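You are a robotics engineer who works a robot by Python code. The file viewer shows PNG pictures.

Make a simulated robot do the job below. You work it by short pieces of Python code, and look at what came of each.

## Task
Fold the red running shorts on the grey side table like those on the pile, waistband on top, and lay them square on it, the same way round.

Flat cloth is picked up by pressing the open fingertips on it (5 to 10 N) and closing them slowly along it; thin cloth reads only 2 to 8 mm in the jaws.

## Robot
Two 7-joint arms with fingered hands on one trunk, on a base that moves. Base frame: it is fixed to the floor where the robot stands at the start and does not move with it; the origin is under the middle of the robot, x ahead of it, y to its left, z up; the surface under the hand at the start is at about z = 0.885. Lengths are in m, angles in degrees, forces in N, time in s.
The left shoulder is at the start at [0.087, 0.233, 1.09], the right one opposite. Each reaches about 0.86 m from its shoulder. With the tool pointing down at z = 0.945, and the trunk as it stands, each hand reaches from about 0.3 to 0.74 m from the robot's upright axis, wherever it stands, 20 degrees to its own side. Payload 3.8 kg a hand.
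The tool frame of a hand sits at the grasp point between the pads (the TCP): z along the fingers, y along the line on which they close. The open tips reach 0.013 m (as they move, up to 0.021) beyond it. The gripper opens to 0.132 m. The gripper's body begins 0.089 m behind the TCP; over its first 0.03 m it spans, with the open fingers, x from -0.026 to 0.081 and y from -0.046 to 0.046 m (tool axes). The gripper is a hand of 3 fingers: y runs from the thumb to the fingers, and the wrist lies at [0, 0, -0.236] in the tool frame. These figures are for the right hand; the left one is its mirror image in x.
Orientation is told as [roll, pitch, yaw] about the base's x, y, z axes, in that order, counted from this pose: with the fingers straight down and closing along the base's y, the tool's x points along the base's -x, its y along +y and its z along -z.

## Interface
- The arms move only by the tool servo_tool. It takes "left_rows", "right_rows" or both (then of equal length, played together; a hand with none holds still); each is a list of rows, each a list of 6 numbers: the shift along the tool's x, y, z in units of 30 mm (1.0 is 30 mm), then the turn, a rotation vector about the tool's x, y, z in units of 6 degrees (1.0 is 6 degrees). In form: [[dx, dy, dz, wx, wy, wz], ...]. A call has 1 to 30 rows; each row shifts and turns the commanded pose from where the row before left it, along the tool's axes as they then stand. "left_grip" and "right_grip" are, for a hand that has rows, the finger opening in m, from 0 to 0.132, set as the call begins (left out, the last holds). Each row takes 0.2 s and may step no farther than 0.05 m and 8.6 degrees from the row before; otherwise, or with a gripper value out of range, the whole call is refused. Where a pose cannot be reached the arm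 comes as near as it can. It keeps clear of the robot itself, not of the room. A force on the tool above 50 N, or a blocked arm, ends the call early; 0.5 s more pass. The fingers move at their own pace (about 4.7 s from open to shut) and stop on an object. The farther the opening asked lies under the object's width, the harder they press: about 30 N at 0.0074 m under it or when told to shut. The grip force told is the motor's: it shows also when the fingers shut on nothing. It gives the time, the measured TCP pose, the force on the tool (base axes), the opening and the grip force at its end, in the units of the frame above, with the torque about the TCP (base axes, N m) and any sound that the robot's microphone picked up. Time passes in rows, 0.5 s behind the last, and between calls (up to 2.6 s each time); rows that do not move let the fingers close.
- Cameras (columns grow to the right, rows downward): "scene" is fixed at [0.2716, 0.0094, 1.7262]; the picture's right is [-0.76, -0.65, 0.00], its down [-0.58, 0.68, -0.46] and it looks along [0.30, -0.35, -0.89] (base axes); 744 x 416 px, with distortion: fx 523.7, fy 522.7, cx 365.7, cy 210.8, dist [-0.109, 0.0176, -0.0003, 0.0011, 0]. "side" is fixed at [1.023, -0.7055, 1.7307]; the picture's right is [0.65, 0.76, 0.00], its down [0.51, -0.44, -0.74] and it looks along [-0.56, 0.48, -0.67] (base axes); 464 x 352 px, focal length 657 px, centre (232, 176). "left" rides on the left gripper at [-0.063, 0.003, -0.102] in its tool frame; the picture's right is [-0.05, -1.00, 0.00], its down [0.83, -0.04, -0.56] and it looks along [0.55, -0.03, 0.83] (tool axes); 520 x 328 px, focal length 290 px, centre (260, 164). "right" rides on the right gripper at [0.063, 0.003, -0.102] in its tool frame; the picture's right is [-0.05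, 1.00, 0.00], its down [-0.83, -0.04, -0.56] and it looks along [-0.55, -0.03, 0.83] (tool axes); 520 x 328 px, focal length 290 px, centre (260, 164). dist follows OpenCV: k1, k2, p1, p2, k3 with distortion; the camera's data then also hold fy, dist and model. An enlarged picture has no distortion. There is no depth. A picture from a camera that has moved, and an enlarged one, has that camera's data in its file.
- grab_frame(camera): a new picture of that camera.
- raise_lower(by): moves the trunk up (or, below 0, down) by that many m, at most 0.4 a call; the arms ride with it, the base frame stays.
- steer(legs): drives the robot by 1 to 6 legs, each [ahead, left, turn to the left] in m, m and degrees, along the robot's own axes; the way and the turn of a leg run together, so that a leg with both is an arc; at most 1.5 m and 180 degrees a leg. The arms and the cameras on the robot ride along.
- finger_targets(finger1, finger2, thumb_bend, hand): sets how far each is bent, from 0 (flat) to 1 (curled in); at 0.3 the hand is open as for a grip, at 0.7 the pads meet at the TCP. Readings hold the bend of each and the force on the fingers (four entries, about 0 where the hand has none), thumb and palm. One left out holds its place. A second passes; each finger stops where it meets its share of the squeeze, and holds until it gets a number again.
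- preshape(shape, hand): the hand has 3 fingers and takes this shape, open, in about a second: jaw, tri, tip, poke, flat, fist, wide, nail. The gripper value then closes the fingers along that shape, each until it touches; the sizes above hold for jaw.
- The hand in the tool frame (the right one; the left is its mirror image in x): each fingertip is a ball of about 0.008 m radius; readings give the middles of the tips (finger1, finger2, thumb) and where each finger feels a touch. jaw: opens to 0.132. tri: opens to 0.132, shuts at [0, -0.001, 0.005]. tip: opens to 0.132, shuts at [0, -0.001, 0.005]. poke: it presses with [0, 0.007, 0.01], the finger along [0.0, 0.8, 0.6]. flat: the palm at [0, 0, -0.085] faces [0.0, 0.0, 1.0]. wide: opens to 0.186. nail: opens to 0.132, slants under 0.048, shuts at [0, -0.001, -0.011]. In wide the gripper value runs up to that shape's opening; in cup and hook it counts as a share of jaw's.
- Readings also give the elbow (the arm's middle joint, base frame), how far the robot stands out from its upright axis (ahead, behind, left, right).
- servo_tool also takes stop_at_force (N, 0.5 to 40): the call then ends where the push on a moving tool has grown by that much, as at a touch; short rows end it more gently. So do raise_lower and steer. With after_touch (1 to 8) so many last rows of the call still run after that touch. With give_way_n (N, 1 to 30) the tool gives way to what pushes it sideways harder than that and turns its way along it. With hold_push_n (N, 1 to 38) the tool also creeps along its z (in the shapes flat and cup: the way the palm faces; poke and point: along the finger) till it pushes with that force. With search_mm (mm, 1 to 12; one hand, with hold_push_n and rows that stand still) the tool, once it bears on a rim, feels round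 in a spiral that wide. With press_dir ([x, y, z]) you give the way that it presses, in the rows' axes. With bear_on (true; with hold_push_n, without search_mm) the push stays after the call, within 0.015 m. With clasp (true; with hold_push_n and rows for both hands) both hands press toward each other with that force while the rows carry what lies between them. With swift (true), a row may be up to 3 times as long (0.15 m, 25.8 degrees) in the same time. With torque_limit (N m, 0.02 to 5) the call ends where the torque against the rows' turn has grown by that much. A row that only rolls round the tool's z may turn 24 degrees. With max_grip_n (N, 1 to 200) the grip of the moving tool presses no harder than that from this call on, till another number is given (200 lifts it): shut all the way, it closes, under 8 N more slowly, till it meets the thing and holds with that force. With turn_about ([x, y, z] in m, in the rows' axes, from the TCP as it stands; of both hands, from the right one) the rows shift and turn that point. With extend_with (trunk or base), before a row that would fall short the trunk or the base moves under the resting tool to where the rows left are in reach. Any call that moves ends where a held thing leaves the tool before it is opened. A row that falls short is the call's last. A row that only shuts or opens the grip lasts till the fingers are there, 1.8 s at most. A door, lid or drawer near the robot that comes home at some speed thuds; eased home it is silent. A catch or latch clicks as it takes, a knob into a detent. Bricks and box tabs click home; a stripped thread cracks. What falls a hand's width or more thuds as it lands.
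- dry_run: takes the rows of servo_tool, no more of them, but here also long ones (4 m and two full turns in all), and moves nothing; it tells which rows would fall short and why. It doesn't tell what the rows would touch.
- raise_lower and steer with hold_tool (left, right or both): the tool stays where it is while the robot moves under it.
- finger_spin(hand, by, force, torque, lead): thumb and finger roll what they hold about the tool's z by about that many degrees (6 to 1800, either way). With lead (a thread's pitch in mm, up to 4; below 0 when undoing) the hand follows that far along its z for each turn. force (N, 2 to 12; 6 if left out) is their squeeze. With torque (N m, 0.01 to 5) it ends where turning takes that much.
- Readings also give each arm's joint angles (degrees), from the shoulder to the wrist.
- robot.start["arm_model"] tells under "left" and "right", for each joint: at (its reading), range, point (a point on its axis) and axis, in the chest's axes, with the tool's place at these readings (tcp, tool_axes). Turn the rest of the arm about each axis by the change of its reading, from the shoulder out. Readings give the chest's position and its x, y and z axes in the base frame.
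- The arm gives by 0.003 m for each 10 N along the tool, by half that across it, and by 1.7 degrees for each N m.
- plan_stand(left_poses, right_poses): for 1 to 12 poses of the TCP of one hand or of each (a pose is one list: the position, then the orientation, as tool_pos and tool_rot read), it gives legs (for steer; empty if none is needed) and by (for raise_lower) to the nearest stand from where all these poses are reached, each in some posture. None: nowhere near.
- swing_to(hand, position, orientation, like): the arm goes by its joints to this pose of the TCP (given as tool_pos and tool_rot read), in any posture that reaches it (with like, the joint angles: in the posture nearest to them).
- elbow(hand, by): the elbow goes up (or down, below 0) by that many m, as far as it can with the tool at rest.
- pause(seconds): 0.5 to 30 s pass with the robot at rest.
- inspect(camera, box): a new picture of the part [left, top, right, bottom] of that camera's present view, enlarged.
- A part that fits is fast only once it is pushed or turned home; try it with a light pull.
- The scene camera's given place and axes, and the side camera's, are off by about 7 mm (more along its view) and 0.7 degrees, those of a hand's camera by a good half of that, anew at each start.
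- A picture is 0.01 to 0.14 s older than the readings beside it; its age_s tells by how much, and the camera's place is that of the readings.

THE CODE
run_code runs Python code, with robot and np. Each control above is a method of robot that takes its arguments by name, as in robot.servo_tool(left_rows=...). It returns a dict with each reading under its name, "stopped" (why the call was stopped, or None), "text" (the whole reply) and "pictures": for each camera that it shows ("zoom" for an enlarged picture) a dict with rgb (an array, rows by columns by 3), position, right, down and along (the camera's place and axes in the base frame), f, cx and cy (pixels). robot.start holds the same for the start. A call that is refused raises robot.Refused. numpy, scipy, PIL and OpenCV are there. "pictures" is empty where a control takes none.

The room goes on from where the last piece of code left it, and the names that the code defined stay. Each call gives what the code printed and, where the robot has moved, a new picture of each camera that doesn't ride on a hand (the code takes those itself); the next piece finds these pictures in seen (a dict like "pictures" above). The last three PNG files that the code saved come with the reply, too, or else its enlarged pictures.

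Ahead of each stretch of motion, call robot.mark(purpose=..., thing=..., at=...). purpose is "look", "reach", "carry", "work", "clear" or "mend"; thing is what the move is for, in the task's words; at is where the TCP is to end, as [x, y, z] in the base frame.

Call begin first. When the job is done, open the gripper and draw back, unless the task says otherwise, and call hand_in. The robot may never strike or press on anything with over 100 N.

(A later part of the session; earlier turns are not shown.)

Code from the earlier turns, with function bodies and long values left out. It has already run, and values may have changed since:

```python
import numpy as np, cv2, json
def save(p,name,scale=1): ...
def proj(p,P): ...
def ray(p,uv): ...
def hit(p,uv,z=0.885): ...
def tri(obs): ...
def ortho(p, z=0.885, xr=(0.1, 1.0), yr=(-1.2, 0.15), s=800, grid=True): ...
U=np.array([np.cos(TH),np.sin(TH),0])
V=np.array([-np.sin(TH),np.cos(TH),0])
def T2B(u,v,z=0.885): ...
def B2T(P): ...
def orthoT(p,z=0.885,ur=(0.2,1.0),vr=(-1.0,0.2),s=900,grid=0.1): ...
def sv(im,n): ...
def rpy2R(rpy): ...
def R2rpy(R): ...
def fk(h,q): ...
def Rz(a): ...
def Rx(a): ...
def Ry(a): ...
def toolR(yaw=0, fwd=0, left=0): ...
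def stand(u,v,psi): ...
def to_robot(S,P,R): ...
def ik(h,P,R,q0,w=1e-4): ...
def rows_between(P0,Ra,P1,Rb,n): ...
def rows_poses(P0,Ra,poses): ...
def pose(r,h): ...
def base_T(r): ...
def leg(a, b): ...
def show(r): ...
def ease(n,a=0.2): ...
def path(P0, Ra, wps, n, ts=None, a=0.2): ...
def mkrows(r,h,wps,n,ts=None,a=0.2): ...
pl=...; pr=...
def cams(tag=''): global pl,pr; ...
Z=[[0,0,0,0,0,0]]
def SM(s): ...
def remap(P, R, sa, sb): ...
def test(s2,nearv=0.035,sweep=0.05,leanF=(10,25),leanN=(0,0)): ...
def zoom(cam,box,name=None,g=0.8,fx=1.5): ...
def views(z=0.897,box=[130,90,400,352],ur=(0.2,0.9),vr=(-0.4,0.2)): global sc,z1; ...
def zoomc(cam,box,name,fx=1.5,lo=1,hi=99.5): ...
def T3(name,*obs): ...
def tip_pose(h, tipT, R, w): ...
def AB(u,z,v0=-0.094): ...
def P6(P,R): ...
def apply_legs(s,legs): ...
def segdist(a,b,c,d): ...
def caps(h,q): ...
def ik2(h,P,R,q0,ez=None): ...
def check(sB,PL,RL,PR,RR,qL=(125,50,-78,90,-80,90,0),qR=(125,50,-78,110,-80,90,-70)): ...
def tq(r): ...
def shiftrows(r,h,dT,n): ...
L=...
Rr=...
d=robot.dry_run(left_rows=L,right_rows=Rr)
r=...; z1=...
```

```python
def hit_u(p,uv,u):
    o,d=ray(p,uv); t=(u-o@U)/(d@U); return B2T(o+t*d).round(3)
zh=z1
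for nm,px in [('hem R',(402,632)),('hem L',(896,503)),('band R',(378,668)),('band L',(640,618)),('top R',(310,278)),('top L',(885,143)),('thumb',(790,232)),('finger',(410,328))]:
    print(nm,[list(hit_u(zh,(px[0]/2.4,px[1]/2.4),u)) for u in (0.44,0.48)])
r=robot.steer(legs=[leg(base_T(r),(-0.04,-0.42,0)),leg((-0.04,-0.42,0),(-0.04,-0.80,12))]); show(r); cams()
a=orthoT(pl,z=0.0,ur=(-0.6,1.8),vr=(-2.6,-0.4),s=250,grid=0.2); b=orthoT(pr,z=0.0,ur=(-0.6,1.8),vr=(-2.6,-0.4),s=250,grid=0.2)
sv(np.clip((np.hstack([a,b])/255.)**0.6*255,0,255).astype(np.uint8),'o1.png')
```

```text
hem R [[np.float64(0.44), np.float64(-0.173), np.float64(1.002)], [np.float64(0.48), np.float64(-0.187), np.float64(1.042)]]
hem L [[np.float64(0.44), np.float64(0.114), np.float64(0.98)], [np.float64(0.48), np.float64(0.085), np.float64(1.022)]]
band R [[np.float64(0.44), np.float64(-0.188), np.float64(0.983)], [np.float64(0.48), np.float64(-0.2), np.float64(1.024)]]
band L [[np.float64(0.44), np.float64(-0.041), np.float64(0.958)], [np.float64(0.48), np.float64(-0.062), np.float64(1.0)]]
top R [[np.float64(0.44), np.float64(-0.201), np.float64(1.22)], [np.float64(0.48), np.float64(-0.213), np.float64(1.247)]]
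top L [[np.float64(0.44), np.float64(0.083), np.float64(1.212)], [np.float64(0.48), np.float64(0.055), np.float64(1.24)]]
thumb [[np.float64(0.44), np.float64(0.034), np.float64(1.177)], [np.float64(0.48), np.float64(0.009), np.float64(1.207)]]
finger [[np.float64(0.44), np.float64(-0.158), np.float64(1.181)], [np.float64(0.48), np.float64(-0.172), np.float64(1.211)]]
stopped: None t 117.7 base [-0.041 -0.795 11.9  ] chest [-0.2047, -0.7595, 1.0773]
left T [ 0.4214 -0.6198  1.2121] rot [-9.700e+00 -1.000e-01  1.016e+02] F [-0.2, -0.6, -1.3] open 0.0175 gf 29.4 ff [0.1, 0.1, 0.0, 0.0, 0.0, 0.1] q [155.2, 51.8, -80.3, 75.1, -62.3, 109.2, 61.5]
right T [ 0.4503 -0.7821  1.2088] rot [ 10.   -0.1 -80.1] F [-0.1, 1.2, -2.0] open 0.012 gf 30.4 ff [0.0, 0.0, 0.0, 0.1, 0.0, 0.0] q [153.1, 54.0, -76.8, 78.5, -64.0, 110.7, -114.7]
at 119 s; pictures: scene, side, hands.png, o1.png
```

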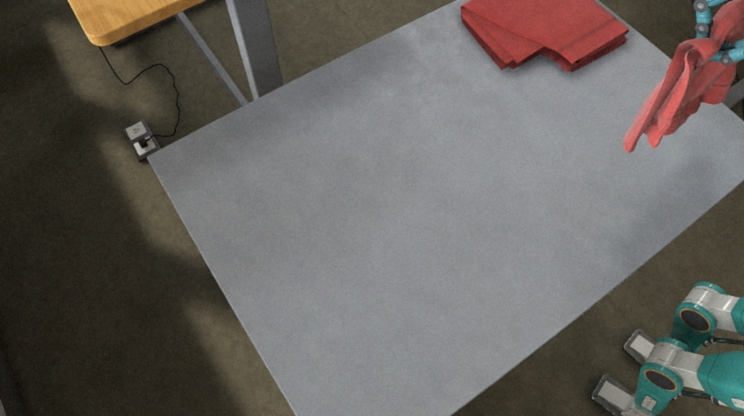

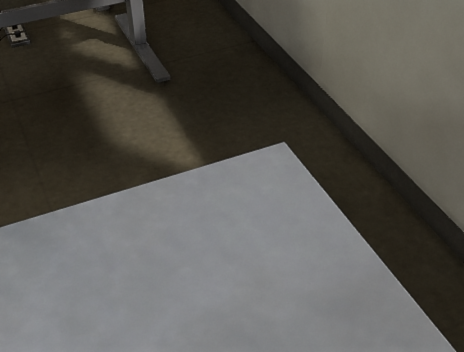

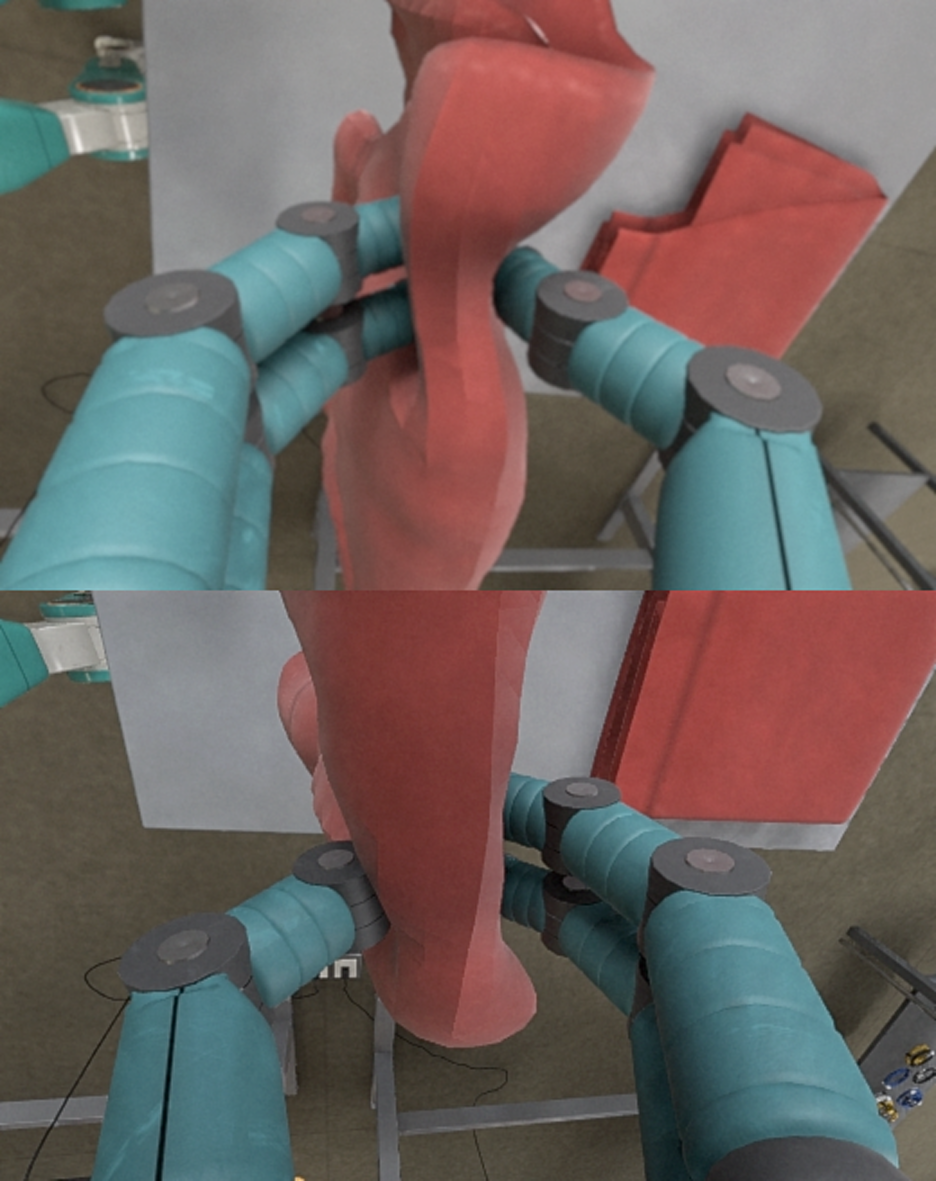

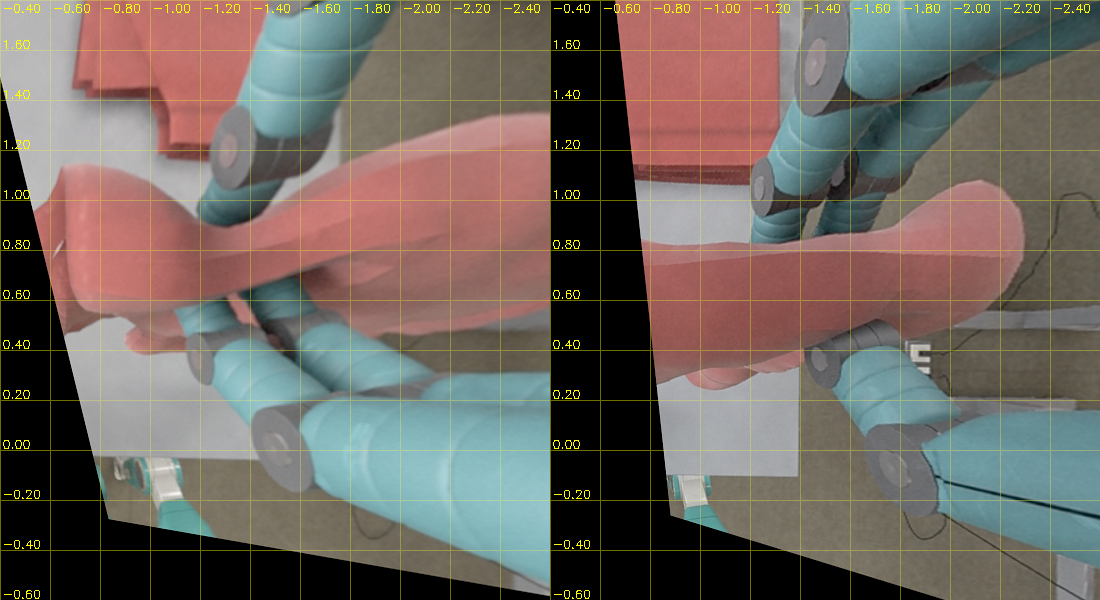

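```python
pl_p,pr_p=pl,pr
za=zoomc('left',[310,45,510,215],'o1.png',2.4)
zs=zoomc('scene',[445,0,645,90],'o2.png',2.0)
zb=zoomc('right',[310,0,520,160],'o3.png',2.4)
```

```text
at 119 s; pictures: o1.png, o2.png, o3.png
```

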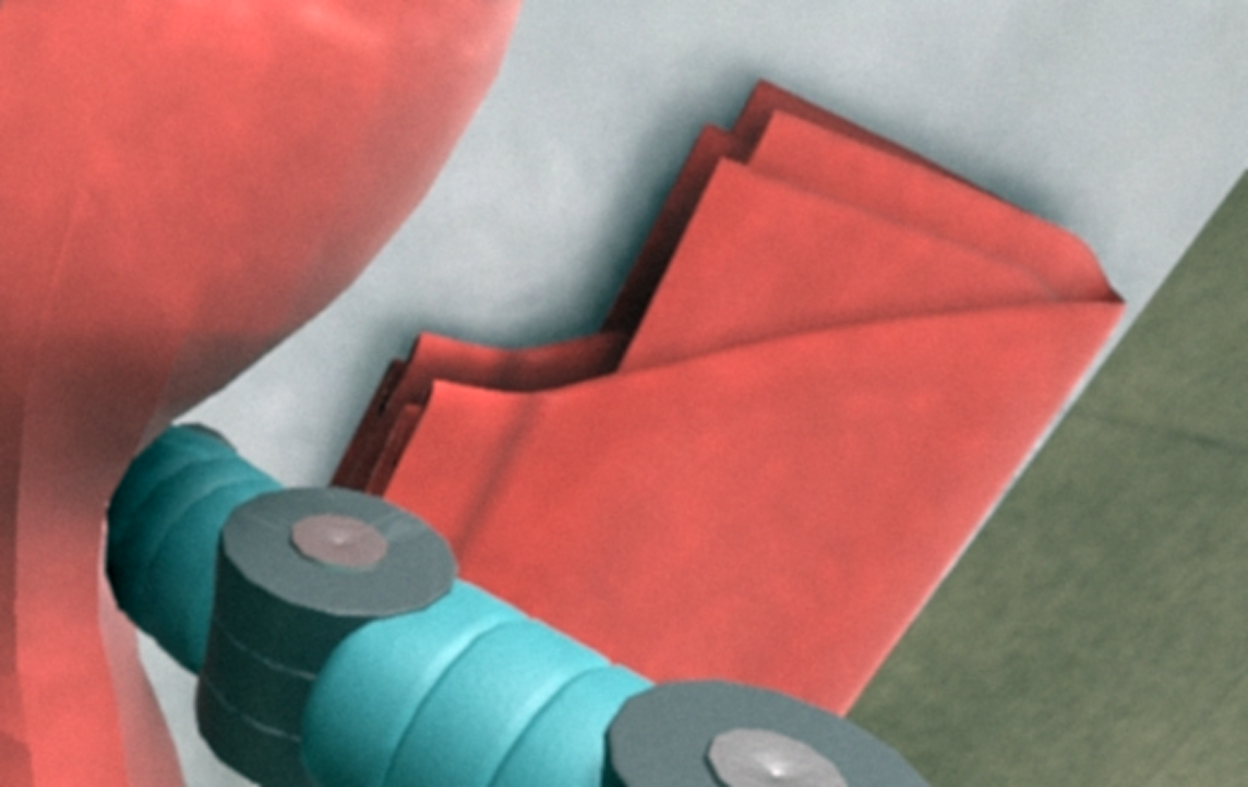

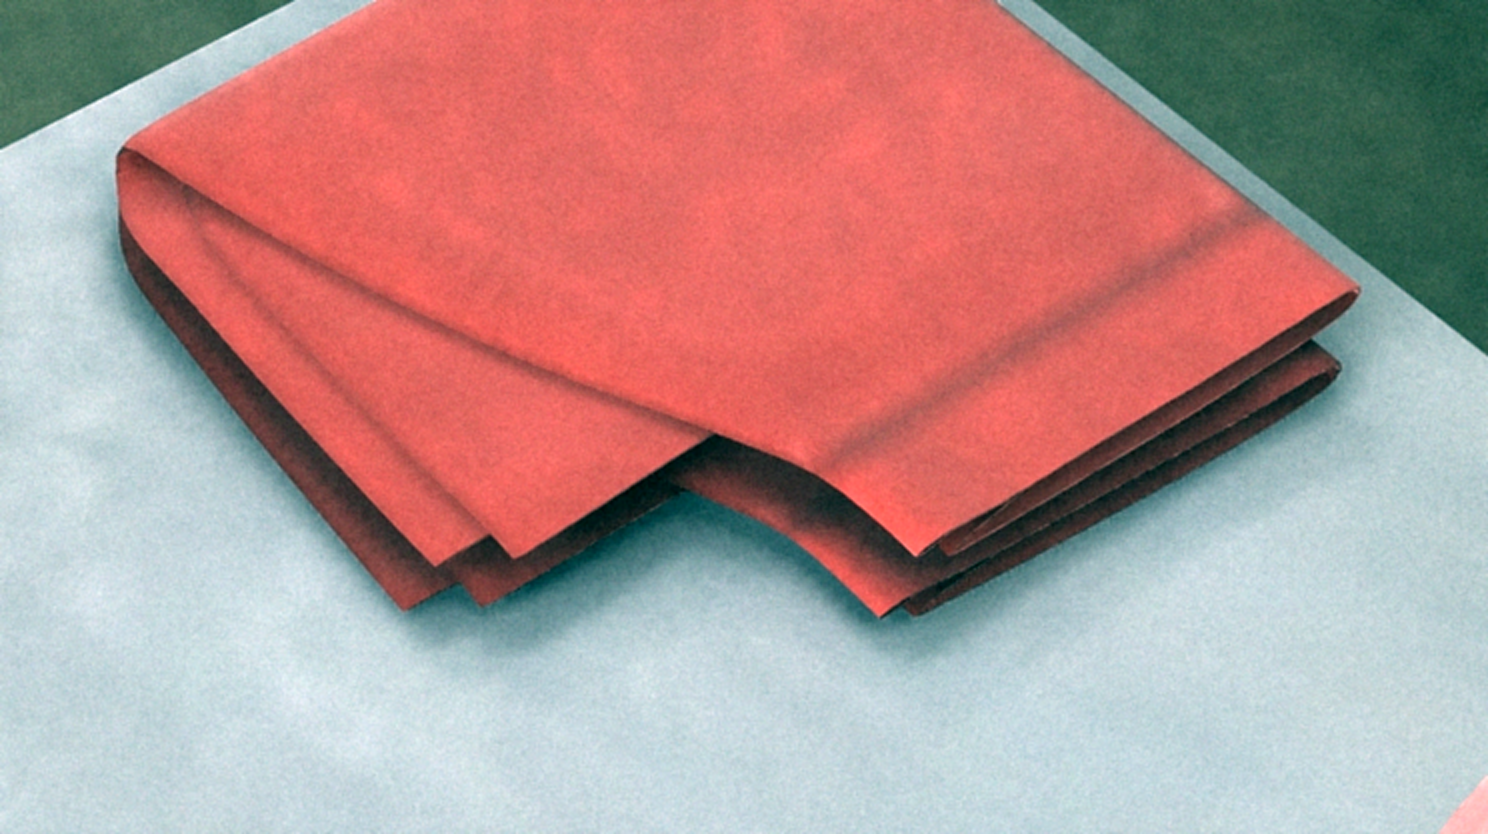

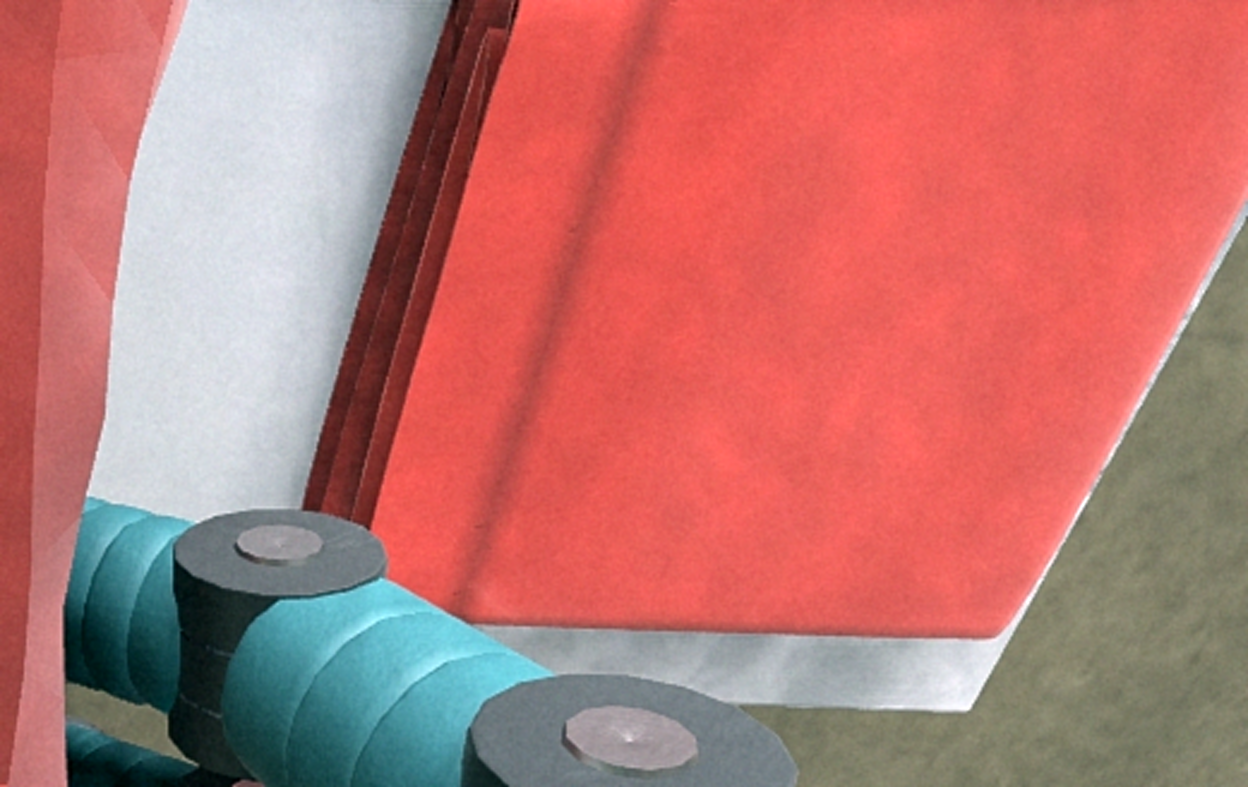

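```python
def T3(name,*obs):
    X,e=tri([(p,(x/f,y/f)) for p,x,y,f in obs]); print(name,B2T(X).round(4),[[float(t) for t in q] for q in e]); return B2T(X)
T3('top band L',(zs,917,555,2),(za,434,380,2.4))
T3('low band L',(zs,881,617,2),(za,421,333,2.4))
T3('top hem upper',(zs,514,559,2),(za,722,158,2.4))
T3('top hem lower',(zs,437,566,2),(za,774,111,2.4))
T3('low hem upper',(zs,484,607,2),(za,707,125,2.4))
T3('low hem lower',(zs,405,610,2),(za,761,80,2.4))
T3('fold L',(zs,120,155,2),(za,1124,302,2.4))
T3('band seam R',(zs,1267,213,2),(zb,458,622,2.4))
print('table far right',B2T(hit(zb,(970/2.4,711/2.4),0.885)),'near right',B2T(hit(pr,(144/1.8,(826-590.4)/1.8),0.885)))
for z in (0.92,0.93,0.94):
    print(z,'fold R',B2T(hit(zb,(1003/2.4,634/2.4),z)).round(3),'seam R',B2T(hit(zb,(458/2.4,622/2.4),z)).round(3),'band edge',B2T(hit(zb,(372/2.4,530/2.4),z)).round(3),B2T(hit(zb,(518/2.4,0),z)).round(3),'scene band R',B2T(hit(zs,(1358/2,290/2),z)).round(3),'scene band L',B2T(hit(zs,(917/2,555/2),z)).round(3),'scene fold L',B2T(hit(zs,(120/2,155/2),z)).round(3))
print('table edge scene',B2T(hit(zs,(1488/2,357/2))),B2T(hit(zs,(1030/2,0))),B2T(hit(zs,(0,150/2))),'left cam far edge',B2T(hit(za,(1248/2.4,168/2.4))))
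```

```text
top band L [ 0.6527 -0.7257  0.9014] [[-0.1, -0.2], [-0.1, -0.0]]
low band L [ 0.6489 -0.7145  0.8859] [[-0.3, -0.8], [-0.5, -0.3]]
top hem upper [ 0.7222 -0.6286  0.899 ] [[-0.4, -1.9], [-1.1, -0.8]]
top hem lower [ 0.7351 -0.6105  0.8957] [[-0.4, -2.0], [-1.2, -0.8]]
low hem upper [ 0.722  -0.6215  0.8835] [[-0.5, -2.5], [-1.5, -1.0]]
low hem lower [ 0.7364 -0.6036  0.8803] [[-0.5, -2.4], [-1.4, -1.0]]
fold L [ 0.9252 -0.6443  0.8973] [[0.3, -5.1], [-2.3, -2.4]]
band seam R [ 0.6848 -0.9034  0.9144] [[0.2, 1.3], [1.0, 0.4]]
table far right [ 0.94213227 -0.94788105  0.885     ] near right [ 0.25413934 -0.93896193  0.885     ]
0.92 fold R [ 0.895 -0.898  0.92 ] seam R [ 0.68  -0.901  0.92 ] band edge [ 0.641 -0.87   0.92 ] [ 0.64  -0.726  0.92 ] scene band R [ 0.644 -0.895  0.92 ] scene band L [ 0.644 -0.707  0.92 ] scene fold L [ 0.904 -0.621  0.92 ]
0.93 fold R [ 0.883 -0.893  0.93 ] seam R [ 0.674 -0.896  0.93 ] band edge [ 0.635 -0.867  0.93 ] [ 0.634 -0.726  0.93 ] scene band R [ 0.639 -0.883  0.93 ] scene band L [ 0.639 -0.698  0.93 ] scene fold L [ 0.896 -0.613  0.93 ]
0.94 fold R [ 0.871 -0.889  0.94 ] seam R [ 0.667 -0.891  0.94 ] band edge [ 0.63  -0.863  0.94 ] [ 0.629 -0.725  0.94 ] scene band R [ 0.635 -0.871  0.94 ] scene band L [ 0.634 -0.688  0.94 ] scene fold L [ 0.888 -0.604  0.94 ]
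table edge scene [ 0.61761633 -0.9489091   0.885     ] [ 0.81561798 -0.9499371   0.885     ] [ 0.95565488 -0.62109843  0.885     ] left cam far edge [ 0.95872265 -0.58979401  0.885     ]
at 119 s; pictures: none, as the robot has not moved
```

```python
zs=zoomc('scene',[600,0,744,170],'o1.png',2.4)
PLc=B2T(pose(r,'left')[0]); hd=base_T(r)[2]
def rel(p,uv,ylat):
    o,d=ray(p,uv); Rm=Rz(hd); o=Rm.T@(B2T(o)-PLc); d=Rm.T@B2T(d); t=(ylat-o[1])/d[1]; return (o+t*d).round(3)
for nm,px,y in [('hem L',(628,151),0.09),('band L',(655,147),-0.02),('band R',(712,103),-0.2)]:
    print(nm,rel(seen['scene'],px,y))
```

```text
hem L [-0.002  0.09  -0.172]
band L [-0.033 -0.02  -0.244]
band R [-0.068 -0.2   -0.246]
at 119 s; pictures: o1.png
```

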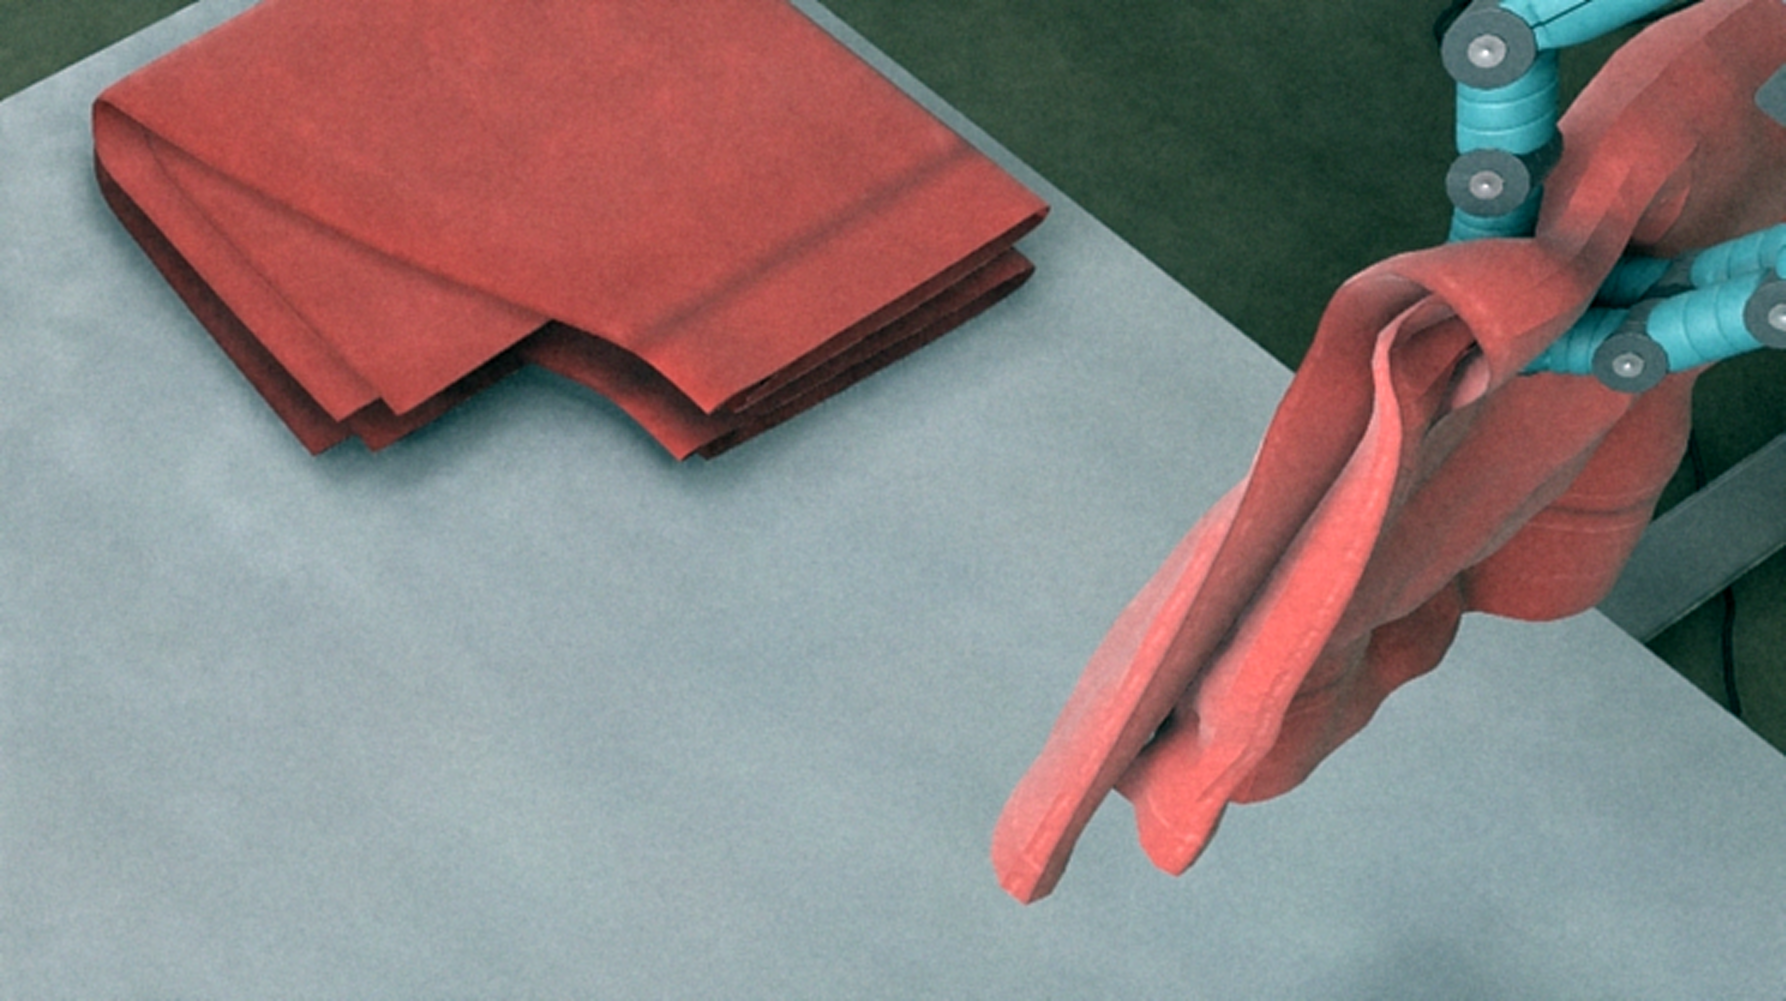

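```python
VL,VR=-0.693,-0.858
def lay(u,z,fL,fR): return (T2B(u,VL,z),toolR(90,fL)),(T2B(u-0.003,VR,z-0.002),toolR(-92,fR))
sN=base_T(r)
for sB in [(0.62,-1.2,58),(0.66,-1.2,62),(0.62,-1.22,65)]:
    print(sB)
    seqL=[];seqR=[]; cl=pose(r,'left'); cr=pose(r,'right')
    for (u,z,fL,fR),n in [((0.66,1.18,6,-4),10),((0.76,1.06,0,-8),5),((0.868,0.948,-16,-16),5),((0.92,1.0,-12,-12),3),((0.72,0.96,0,0),4)]:
        a,b=lay(u,z,fL,fR); check(sB,*a,*b)
        a=remap(*a,sN,sB); b=remap(*b,sN,sB)
        seqL+=rows_between(*cl,*a,n); seqR+=rows_between(*cr,*b,n); cl,cr=a,b
    print(robot.dry_run(left_rows=seqL,right_rows=seqR)['text'].split('\nleft fingertips')[0])
```

```text
(0.62, -1.2, 58)
   L [159.  79. -93.  90. -53. 107.  -9.] 0.0 R [152.  20. -57.  71. -59. 110. -22.] 0.0 clear 0.027 ('hand', 'cam') torso 0.107
   L [135.  63. -78.  91. -66. 102.   2.] 0.0 R [136.  39. -65.  99. -61.  94. -24.] 0.0 clear 0.026 ('hand', 'cam') torso 0.12
   L [128.  32. -85.  59. -75. 107.  -4.] 0.0 R [122.  58. -75. 109. -65.  79. -42.] 0.0 clear 0.025 ('hand', 'cam') torso 0.188
   L [137.  20. -95.  34. -66. 107. -16.] 0.0 R [127.  62. -75. 103. -61.  88. -49.] 0.0 clear 0.025 ('hand', 'cam') torso 0.157
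   L [122.  72. -76. 107. -74.  93.   5.] 0.0 R [130.  27. -70. 103. -75.  93. -14.] 0.0 clear 0.025 ('hand', 'cam') torso 0.1
every row is in reach
(0.66, -1.2, 62)
   L [159.  79. -93.  91. -53. 107. -13.] 0.0 R [153.  17. -56.  69. -60. 110. -17.] 0.0 clear 0.027 ('hand', 'cam') torso 0.106
   L [135.  64. -77.  94. -66. 102.  -0.] 0.0 R [136.  37. -64. 101. -62.  94. -17.] 0.0 clear 0.026 ('hand', 'cam') torso 0.106
   L [128.  34. -83.  65. -76. 107.  -3.] 0.0 R [121.  58. -74. 114. -66.  78. -33.] 0.0 clear 0.025 ('hand', 'cam') torso 0.165
   L [135.  24. -86.  46. -72. 108. -12.] 0.0 R [126.  63. -73. 109. -62.  87. -40.] 0.0 clear 0.025 ('hand', 'cam') torso 0.173
   L [122.  72. -76. 109. -73.  93.   2.] 0.0 R [130.  25. -70. 103. -75.  93.  -8.] 0.0 clear 0.025 ('hand', 'cam') torso 0.092
every row is in reach
(0.62, -1.22, 65)
   L [152.  68. -86.  79. -57. 108. -15.] 0.0 R [150.  25. -60.  73. -59. 110. -20.] 0.0 clear 0.027 ('hand', 'cam') torso 0.125
   L [136.  52. -79.  79. -68. 102.  -6.] 0.0 R [135.  46. -67. 101. -61.  94. -23.] 0.0 clear 0.026 ('hand', 'cam') torso 0.138
   L [134.  15. -97.  34. -68. 105. -21.] 0.0 R [120.  65. -75. 111. -65.  79. -41.] 0.0 clear 0.025 ('hand', 'cam') torso 0.147
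   L [137.   4. -88.  11. -76. 108. -30.] 0.012 R [126.  70. -76. 106. -61.  88. -47.] 0.0 clear 0.016 ('hand', 'cam') torso 0.102
   L [124.  60. -78.  95. -75.  93.  -2.] 0.0 R [128.  34. -71. 105. -74.  93. -12.] 0.0 clear 0.025 ('hand', 'cam') torso 0.118
left hand would fall short: row 22, 23 (row 22: the arm is stretched; short by 0.016 m and 1.0 degrees; another posture of the arm reaches the last pose; with extend_with the robot looks for a place from which the rows are in reach)
at 119 s; pictures: scene, side
```

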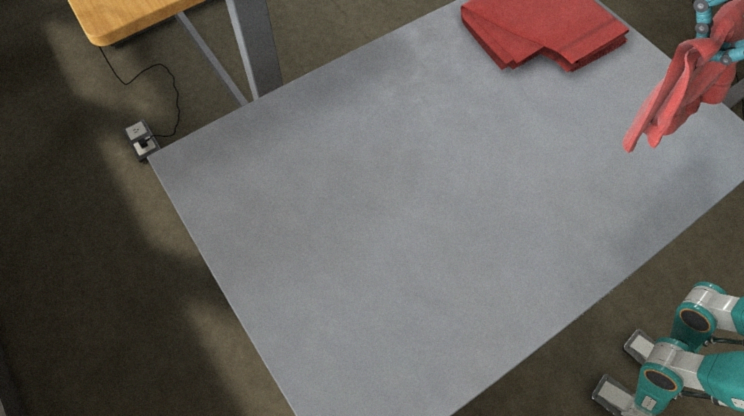

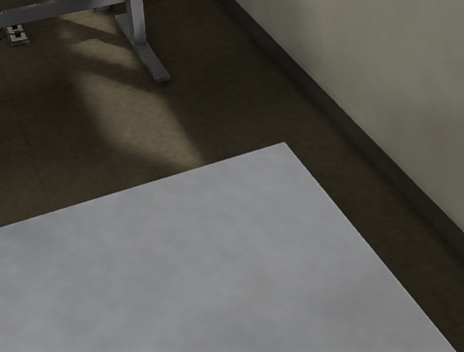

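```python
sB=np.array([0.64,-1.2,60.0])
pts_=[base_T(r),(0.04,-1.15,38),(0.33,-1.27,55),sB]
robot.mark(purpose='carry',thing='folded red running shorts (onto the pile)',at=[float(x) for x in T2B(0.868,VL,0.948)])
r=robot.steer(legs=[leg(a,b) for a,b in zip(pts_[:-1],pts_[1:])]); show(r)
def both_path(r,keys,n,a=0.2):
    # keys: list of (mid u, mid v, z, yaw, fL, fR); the two hands stay 0.165 apart
    PLn,RLn=pose(r,'left'); PRn,RRn=pose(r,'right'); wl=[];wr=[]
    for (u,v,z,yw,fL,fR) in keys:
        Rm=Rz(yw); m=T2B(u,v,z); off=Rm@(0.0015*U+0.0825*V)+np.array([0,0,0.001])
        wl.append((m+off,Rm@toolR(90,fL))); wr.append((m-off,Rm@toolR(-92,fR)))
    ms=np.array([(PLn+PRn)/2]+[(x[0]+y[0])/2 for x,y in zip(wl,wr)]); d=np.cumsum(np.linalg.norm(np.diff(ms,axis=0),axis=1)); ts=d/d[-1]
    return mkrows(r,'left',wl,n,ts=ts,a=a),mkrows(r,'right',wr,n,ts=ts,a=a)
if r['stopped'] is None:
    mid=B2T((pose(r,'left')[0]+pose(r,'right')[0])/2); yw=base_T(r)[2]-0.4; VM=(VL+VR)/2
    keys=[(mid[0]+(0.66-mid[0])*t,mid[1]+(VM-mid[1])*t,mid[2]+(1.185-mid[2])*t,yw*(1-t),10-5*t,10-13*t) for t in (0.25,0.5,0.75,1.0)]
    L,Rr=both_path(r,keys,18)
    d=robot.dry_run(left_rows=L,right_rows=Rr); print(d['text'][:300])
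    if d['text'].startswith('every row is in reach'):
        r=robot.servo_tool(left_rows=L,right_rows=Rr); show(r)
cams(); zs=zoomc('scene',[440,0,744,150],'o1.png',2.0)
```

```text
stopped: None t 128.2 base [ 0.64  -1.198 59.6  ] chest [0.3355, -1.2938, 1.0776]
left T [ 0.8194 -0.7385  1.2123] rot [-9.700e+00 -1.000e-01  1.493e+02] F [0.8, -0.9, -1.4] open 0.0168 gf 30.1 ff [0.1, 0.0, 0.1, 0.1, 0.0, 0.0] q [155.2, 51.8, -80.3, 75.2, -62.3, 109.2, 61.4]
right T [ 0.9589 -0.826   1.2092] rot [ 10.1  -0.1 -32.4] F [-1.5, 1.1, -2.3] open 0.0118 gf 29.8 ff [0.1, 0.0, 0.0, 0.1, 0.0, 0.1] q [153.1, 54.0, -76.8, 78.5, -64.0, 110.7, -114.7]
every row is in reach
left fingertips at the last pose, as now bent (base frame): [[0.453, -0.826, 1.181], [0.446, -0.849, 1.181], [0.471, -0.844, 1.186]]
right fingertips at the last pose, as now bent (base frame): [[0.422, -0.989, 1.179], [0.415, -1.012, 1.18], [0.396, -0.993, 1.182]]
stopped: None t 132.8 base [ 0.64  -1.198 59.6  ] chest [0.336, -1.2937, 1.0763]
left T [ 0.6609 -0.6934  1.1858] rot [-4.8  0.1 90.3] F [-0.6, -1.9, -1.3] open 0.0168 gf 29.9 ff [0.0, 0.1, 0.0, 0.0, 0.0, 0.0] q [146.3, 77.7, -73.3, 89.8, -57.5, 115.7, -4.8]
right T [ 0.6585 -0.8571  1.1835] rot [ -2.9  -0.1 -91.8] F [0.8, 1.9, -1.6] open 0.0118 gf 29.6 ff [0.1, 0.0, 0.0, 0.1, 0.1, 0.0] q [164.2, 22.7, -76.0, 69.2, -43.7, 100.7, -28.5]
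at 135 s; pictures: scene, side, hands.png, o1.png
```

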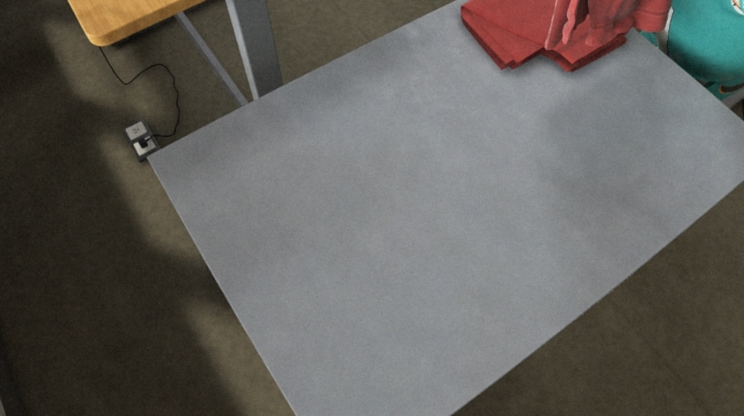

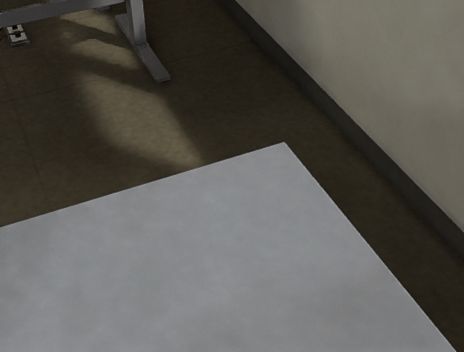

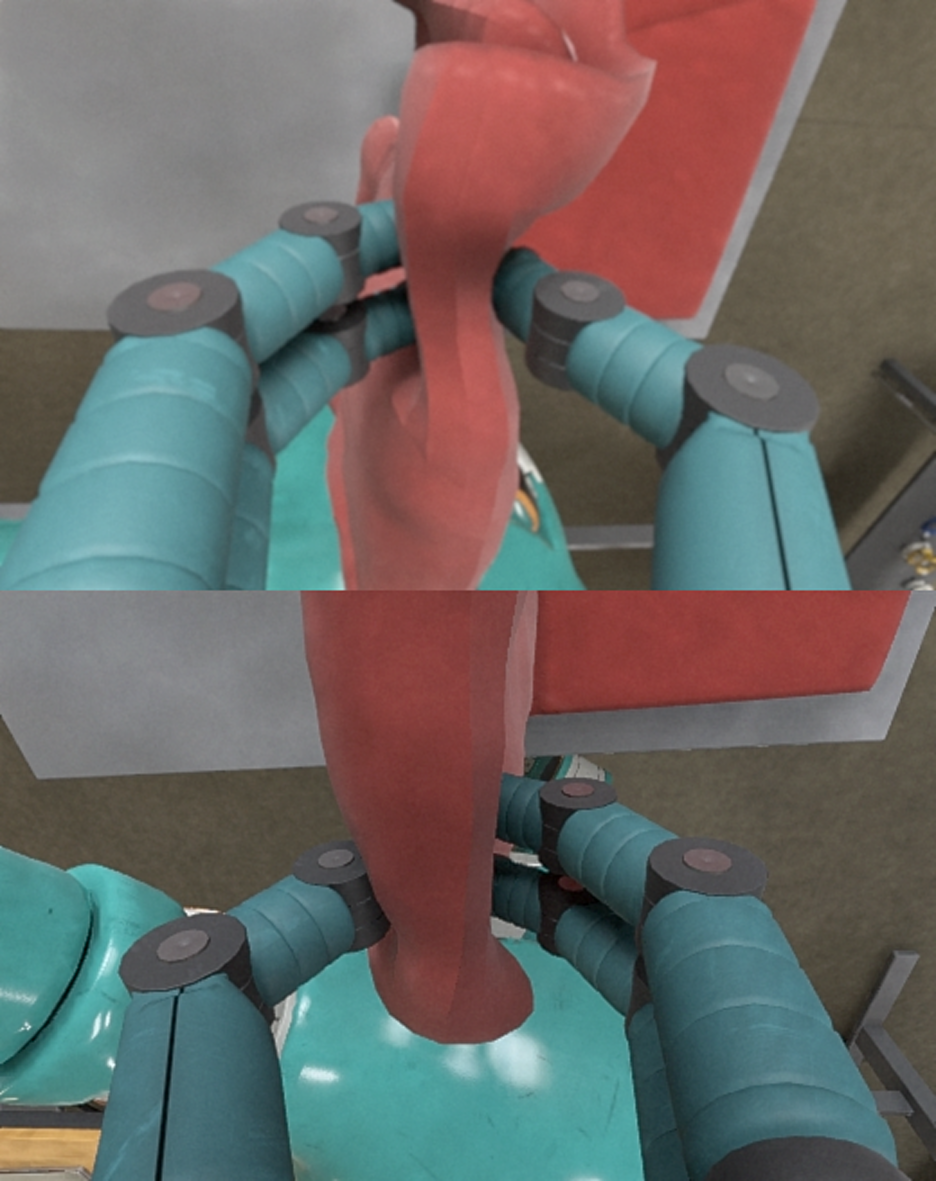

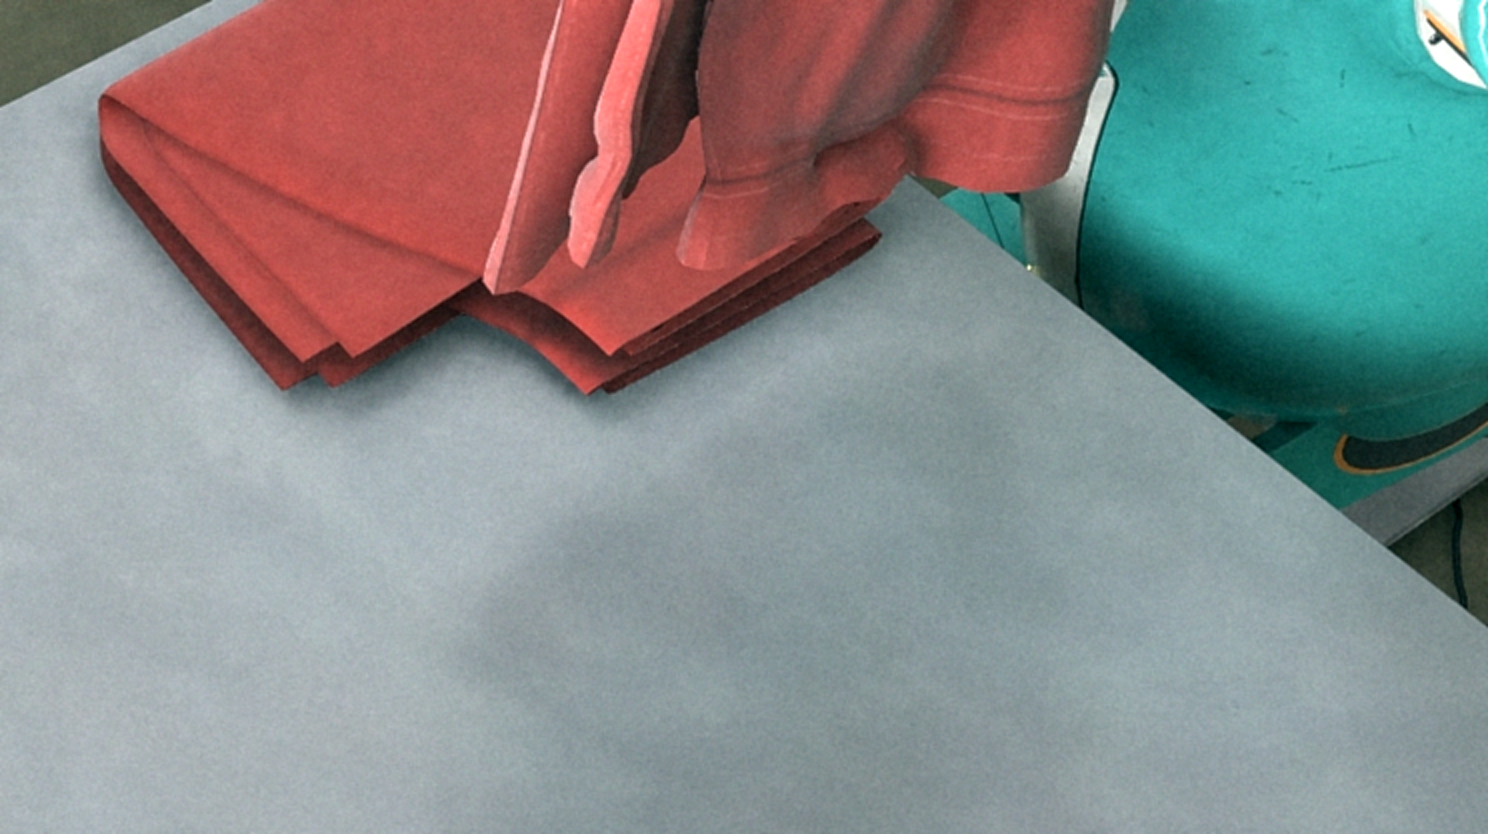

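```python
for z in (0.94,0.95,0.96): print(z,'band L',B2T(hit(zs,(680/2,263/2),z)).round(3),'band R',B2T(hit(zs,(1064/2,180/2),z)).round(3),'mid',B2T(hit(zs,(860/2,205/2),z)).round(3))
for z in (1.0,1.01,1.02): print(z,'hem outer',B2T(hit(zs,(493/2,293/2),z)).round(3),'hem inner',B2T(hit(zs,(582/2,267/2),z)).round(3))
print('left cam fold R',B2T(hit(pl,(695/1.8,318/1.8),0.91)).round(3),'fold',B2T(hit(pl,(810/1.8,12/1.8),0.91)).round(3),'table corner',B2T(hit(pl,(708/1.8,337/1.8))).round(3))
print('right cam fold R',B2T(hit(pr,(872/1.8,(689-590.4)/1.8),0.91)).round(3),'right edge',B2T(hit(pr,(540/1.8,(714-590.4)/1.8),0.91)).round(3),'table corner',B2T(hit(pr,(885/1.8,(739-590.4)/1.8))).round(3),B2T(hit(pr,(39/1.8,(778-590.4)/1.8))).round(3))
```

```text
0.94 band L [ 0.656 -0.754  0.94 ] band R [ 0.592 -0.939  0.94 ] mid [ 0.635 -0.849  0.94 ]
0.95 band L [ 0.651 -0.743  0.95 ] band R [ 0.587 -0.927  0.95 ] mid [ 0.63  -0.837  0.95 ]
0.96 band L [ 0.646 -0.733  0.96 ] band R [ 0.583 -0.914  0.96 ] mid [ 0.625 -0.825  0.96 ]
1.0 hem outer [ 0.658 -0.614  1.   ] hem inner [ 0.647 -0.655  1.   ]
1.01 hem outer [ 0.652 -0.604  1.01 ] hem inner [ 0.642 -0.645  1.01 ]
1.02 hem outer [ 0.647 -0.594  1.02 ] hem inner [ 0.637 -0.634  1.02 ]
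left cam fold R [ 0.913 -0.91   0.91 ] fold [ 0.914 -0.654  0.91 ] table corner [ 0.952 -0.953  0.885]
right cam fold R [ 0.913 -0.901  0.91 ] right edge [ 0.692 -0.902  0.91 ] table corner [ 0.95  -0.946  0.885] [ 0.27  -0.934  0.885]
at 135 s; pictures: none, as the robot has not moved
```

```python
VM=-0.768
L,Rr=both_path(r,[(0.684,VM,1.147,0,3,-4),(0.745,VM,1.08,0,-2,-7),(0.825,VM,0.995,0,-10,-12)],15)
d=robot.dry_run(left_rows=L,right_rows=Rr); print(d['text'][:300])
if d['text'].startswith('every row is in reach'):
    r=robot.servo_tool(left_rows=L,right_rows=Rr); show(r)
cams(); zs=zoomc('scene',[440,0,680,110],'o1.png',2.0)
sv(orthoT(zs,z=0.925,ur=(0.55,1.0),vr=(-1.0,-0.55),s=2000,grid=0.05),'o2.png')
```

```text
every row is in reach
left fingertips at the last pose, as now bent (base frame): [[0.614, -0.862, 0.995], [0.608, -0.885, 0.995], [0.634, -0.88, 0.995]]
right fingertips at the last pose, as now bent (base frame): [[0.582, -1.026, 0.989], [0.575, -1.049, 0.99], [0.556, -1.03, 0.995]]
stopped: None t 141.7 base [ 0.64  -1.198 59.6  ] chest [0.3357, -1.2941, 1.0779]
left T [ 0.8285 -0.6868  0.9967] rot [ 9.6 -0.1 89.7] F [-1.8, -3.9, -0.1] open 0.0163 gf 29.9 ff [0.1, 0.0, 0.0, 0.0, 0.1, 0.1] q [132.1, 46.9, -84.0, 77.9, -70.4, 103.1, -0.3]
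right T [ 0.8238 -0.8517  0.9946] rot [-11.8  -0.2 -92. ] F [1.6, 3.6, 0.1] open 0.012 gf 30.2 ff [0.1, 0.1, 0.1, 0.0, 0.0, 0.0] q [136.9, 51.6, -82.4, 108.3, -58.5, 77.3, -33.8]
at 142 s; pictures: scene, side, hands.png, o1.png, o2.png
```

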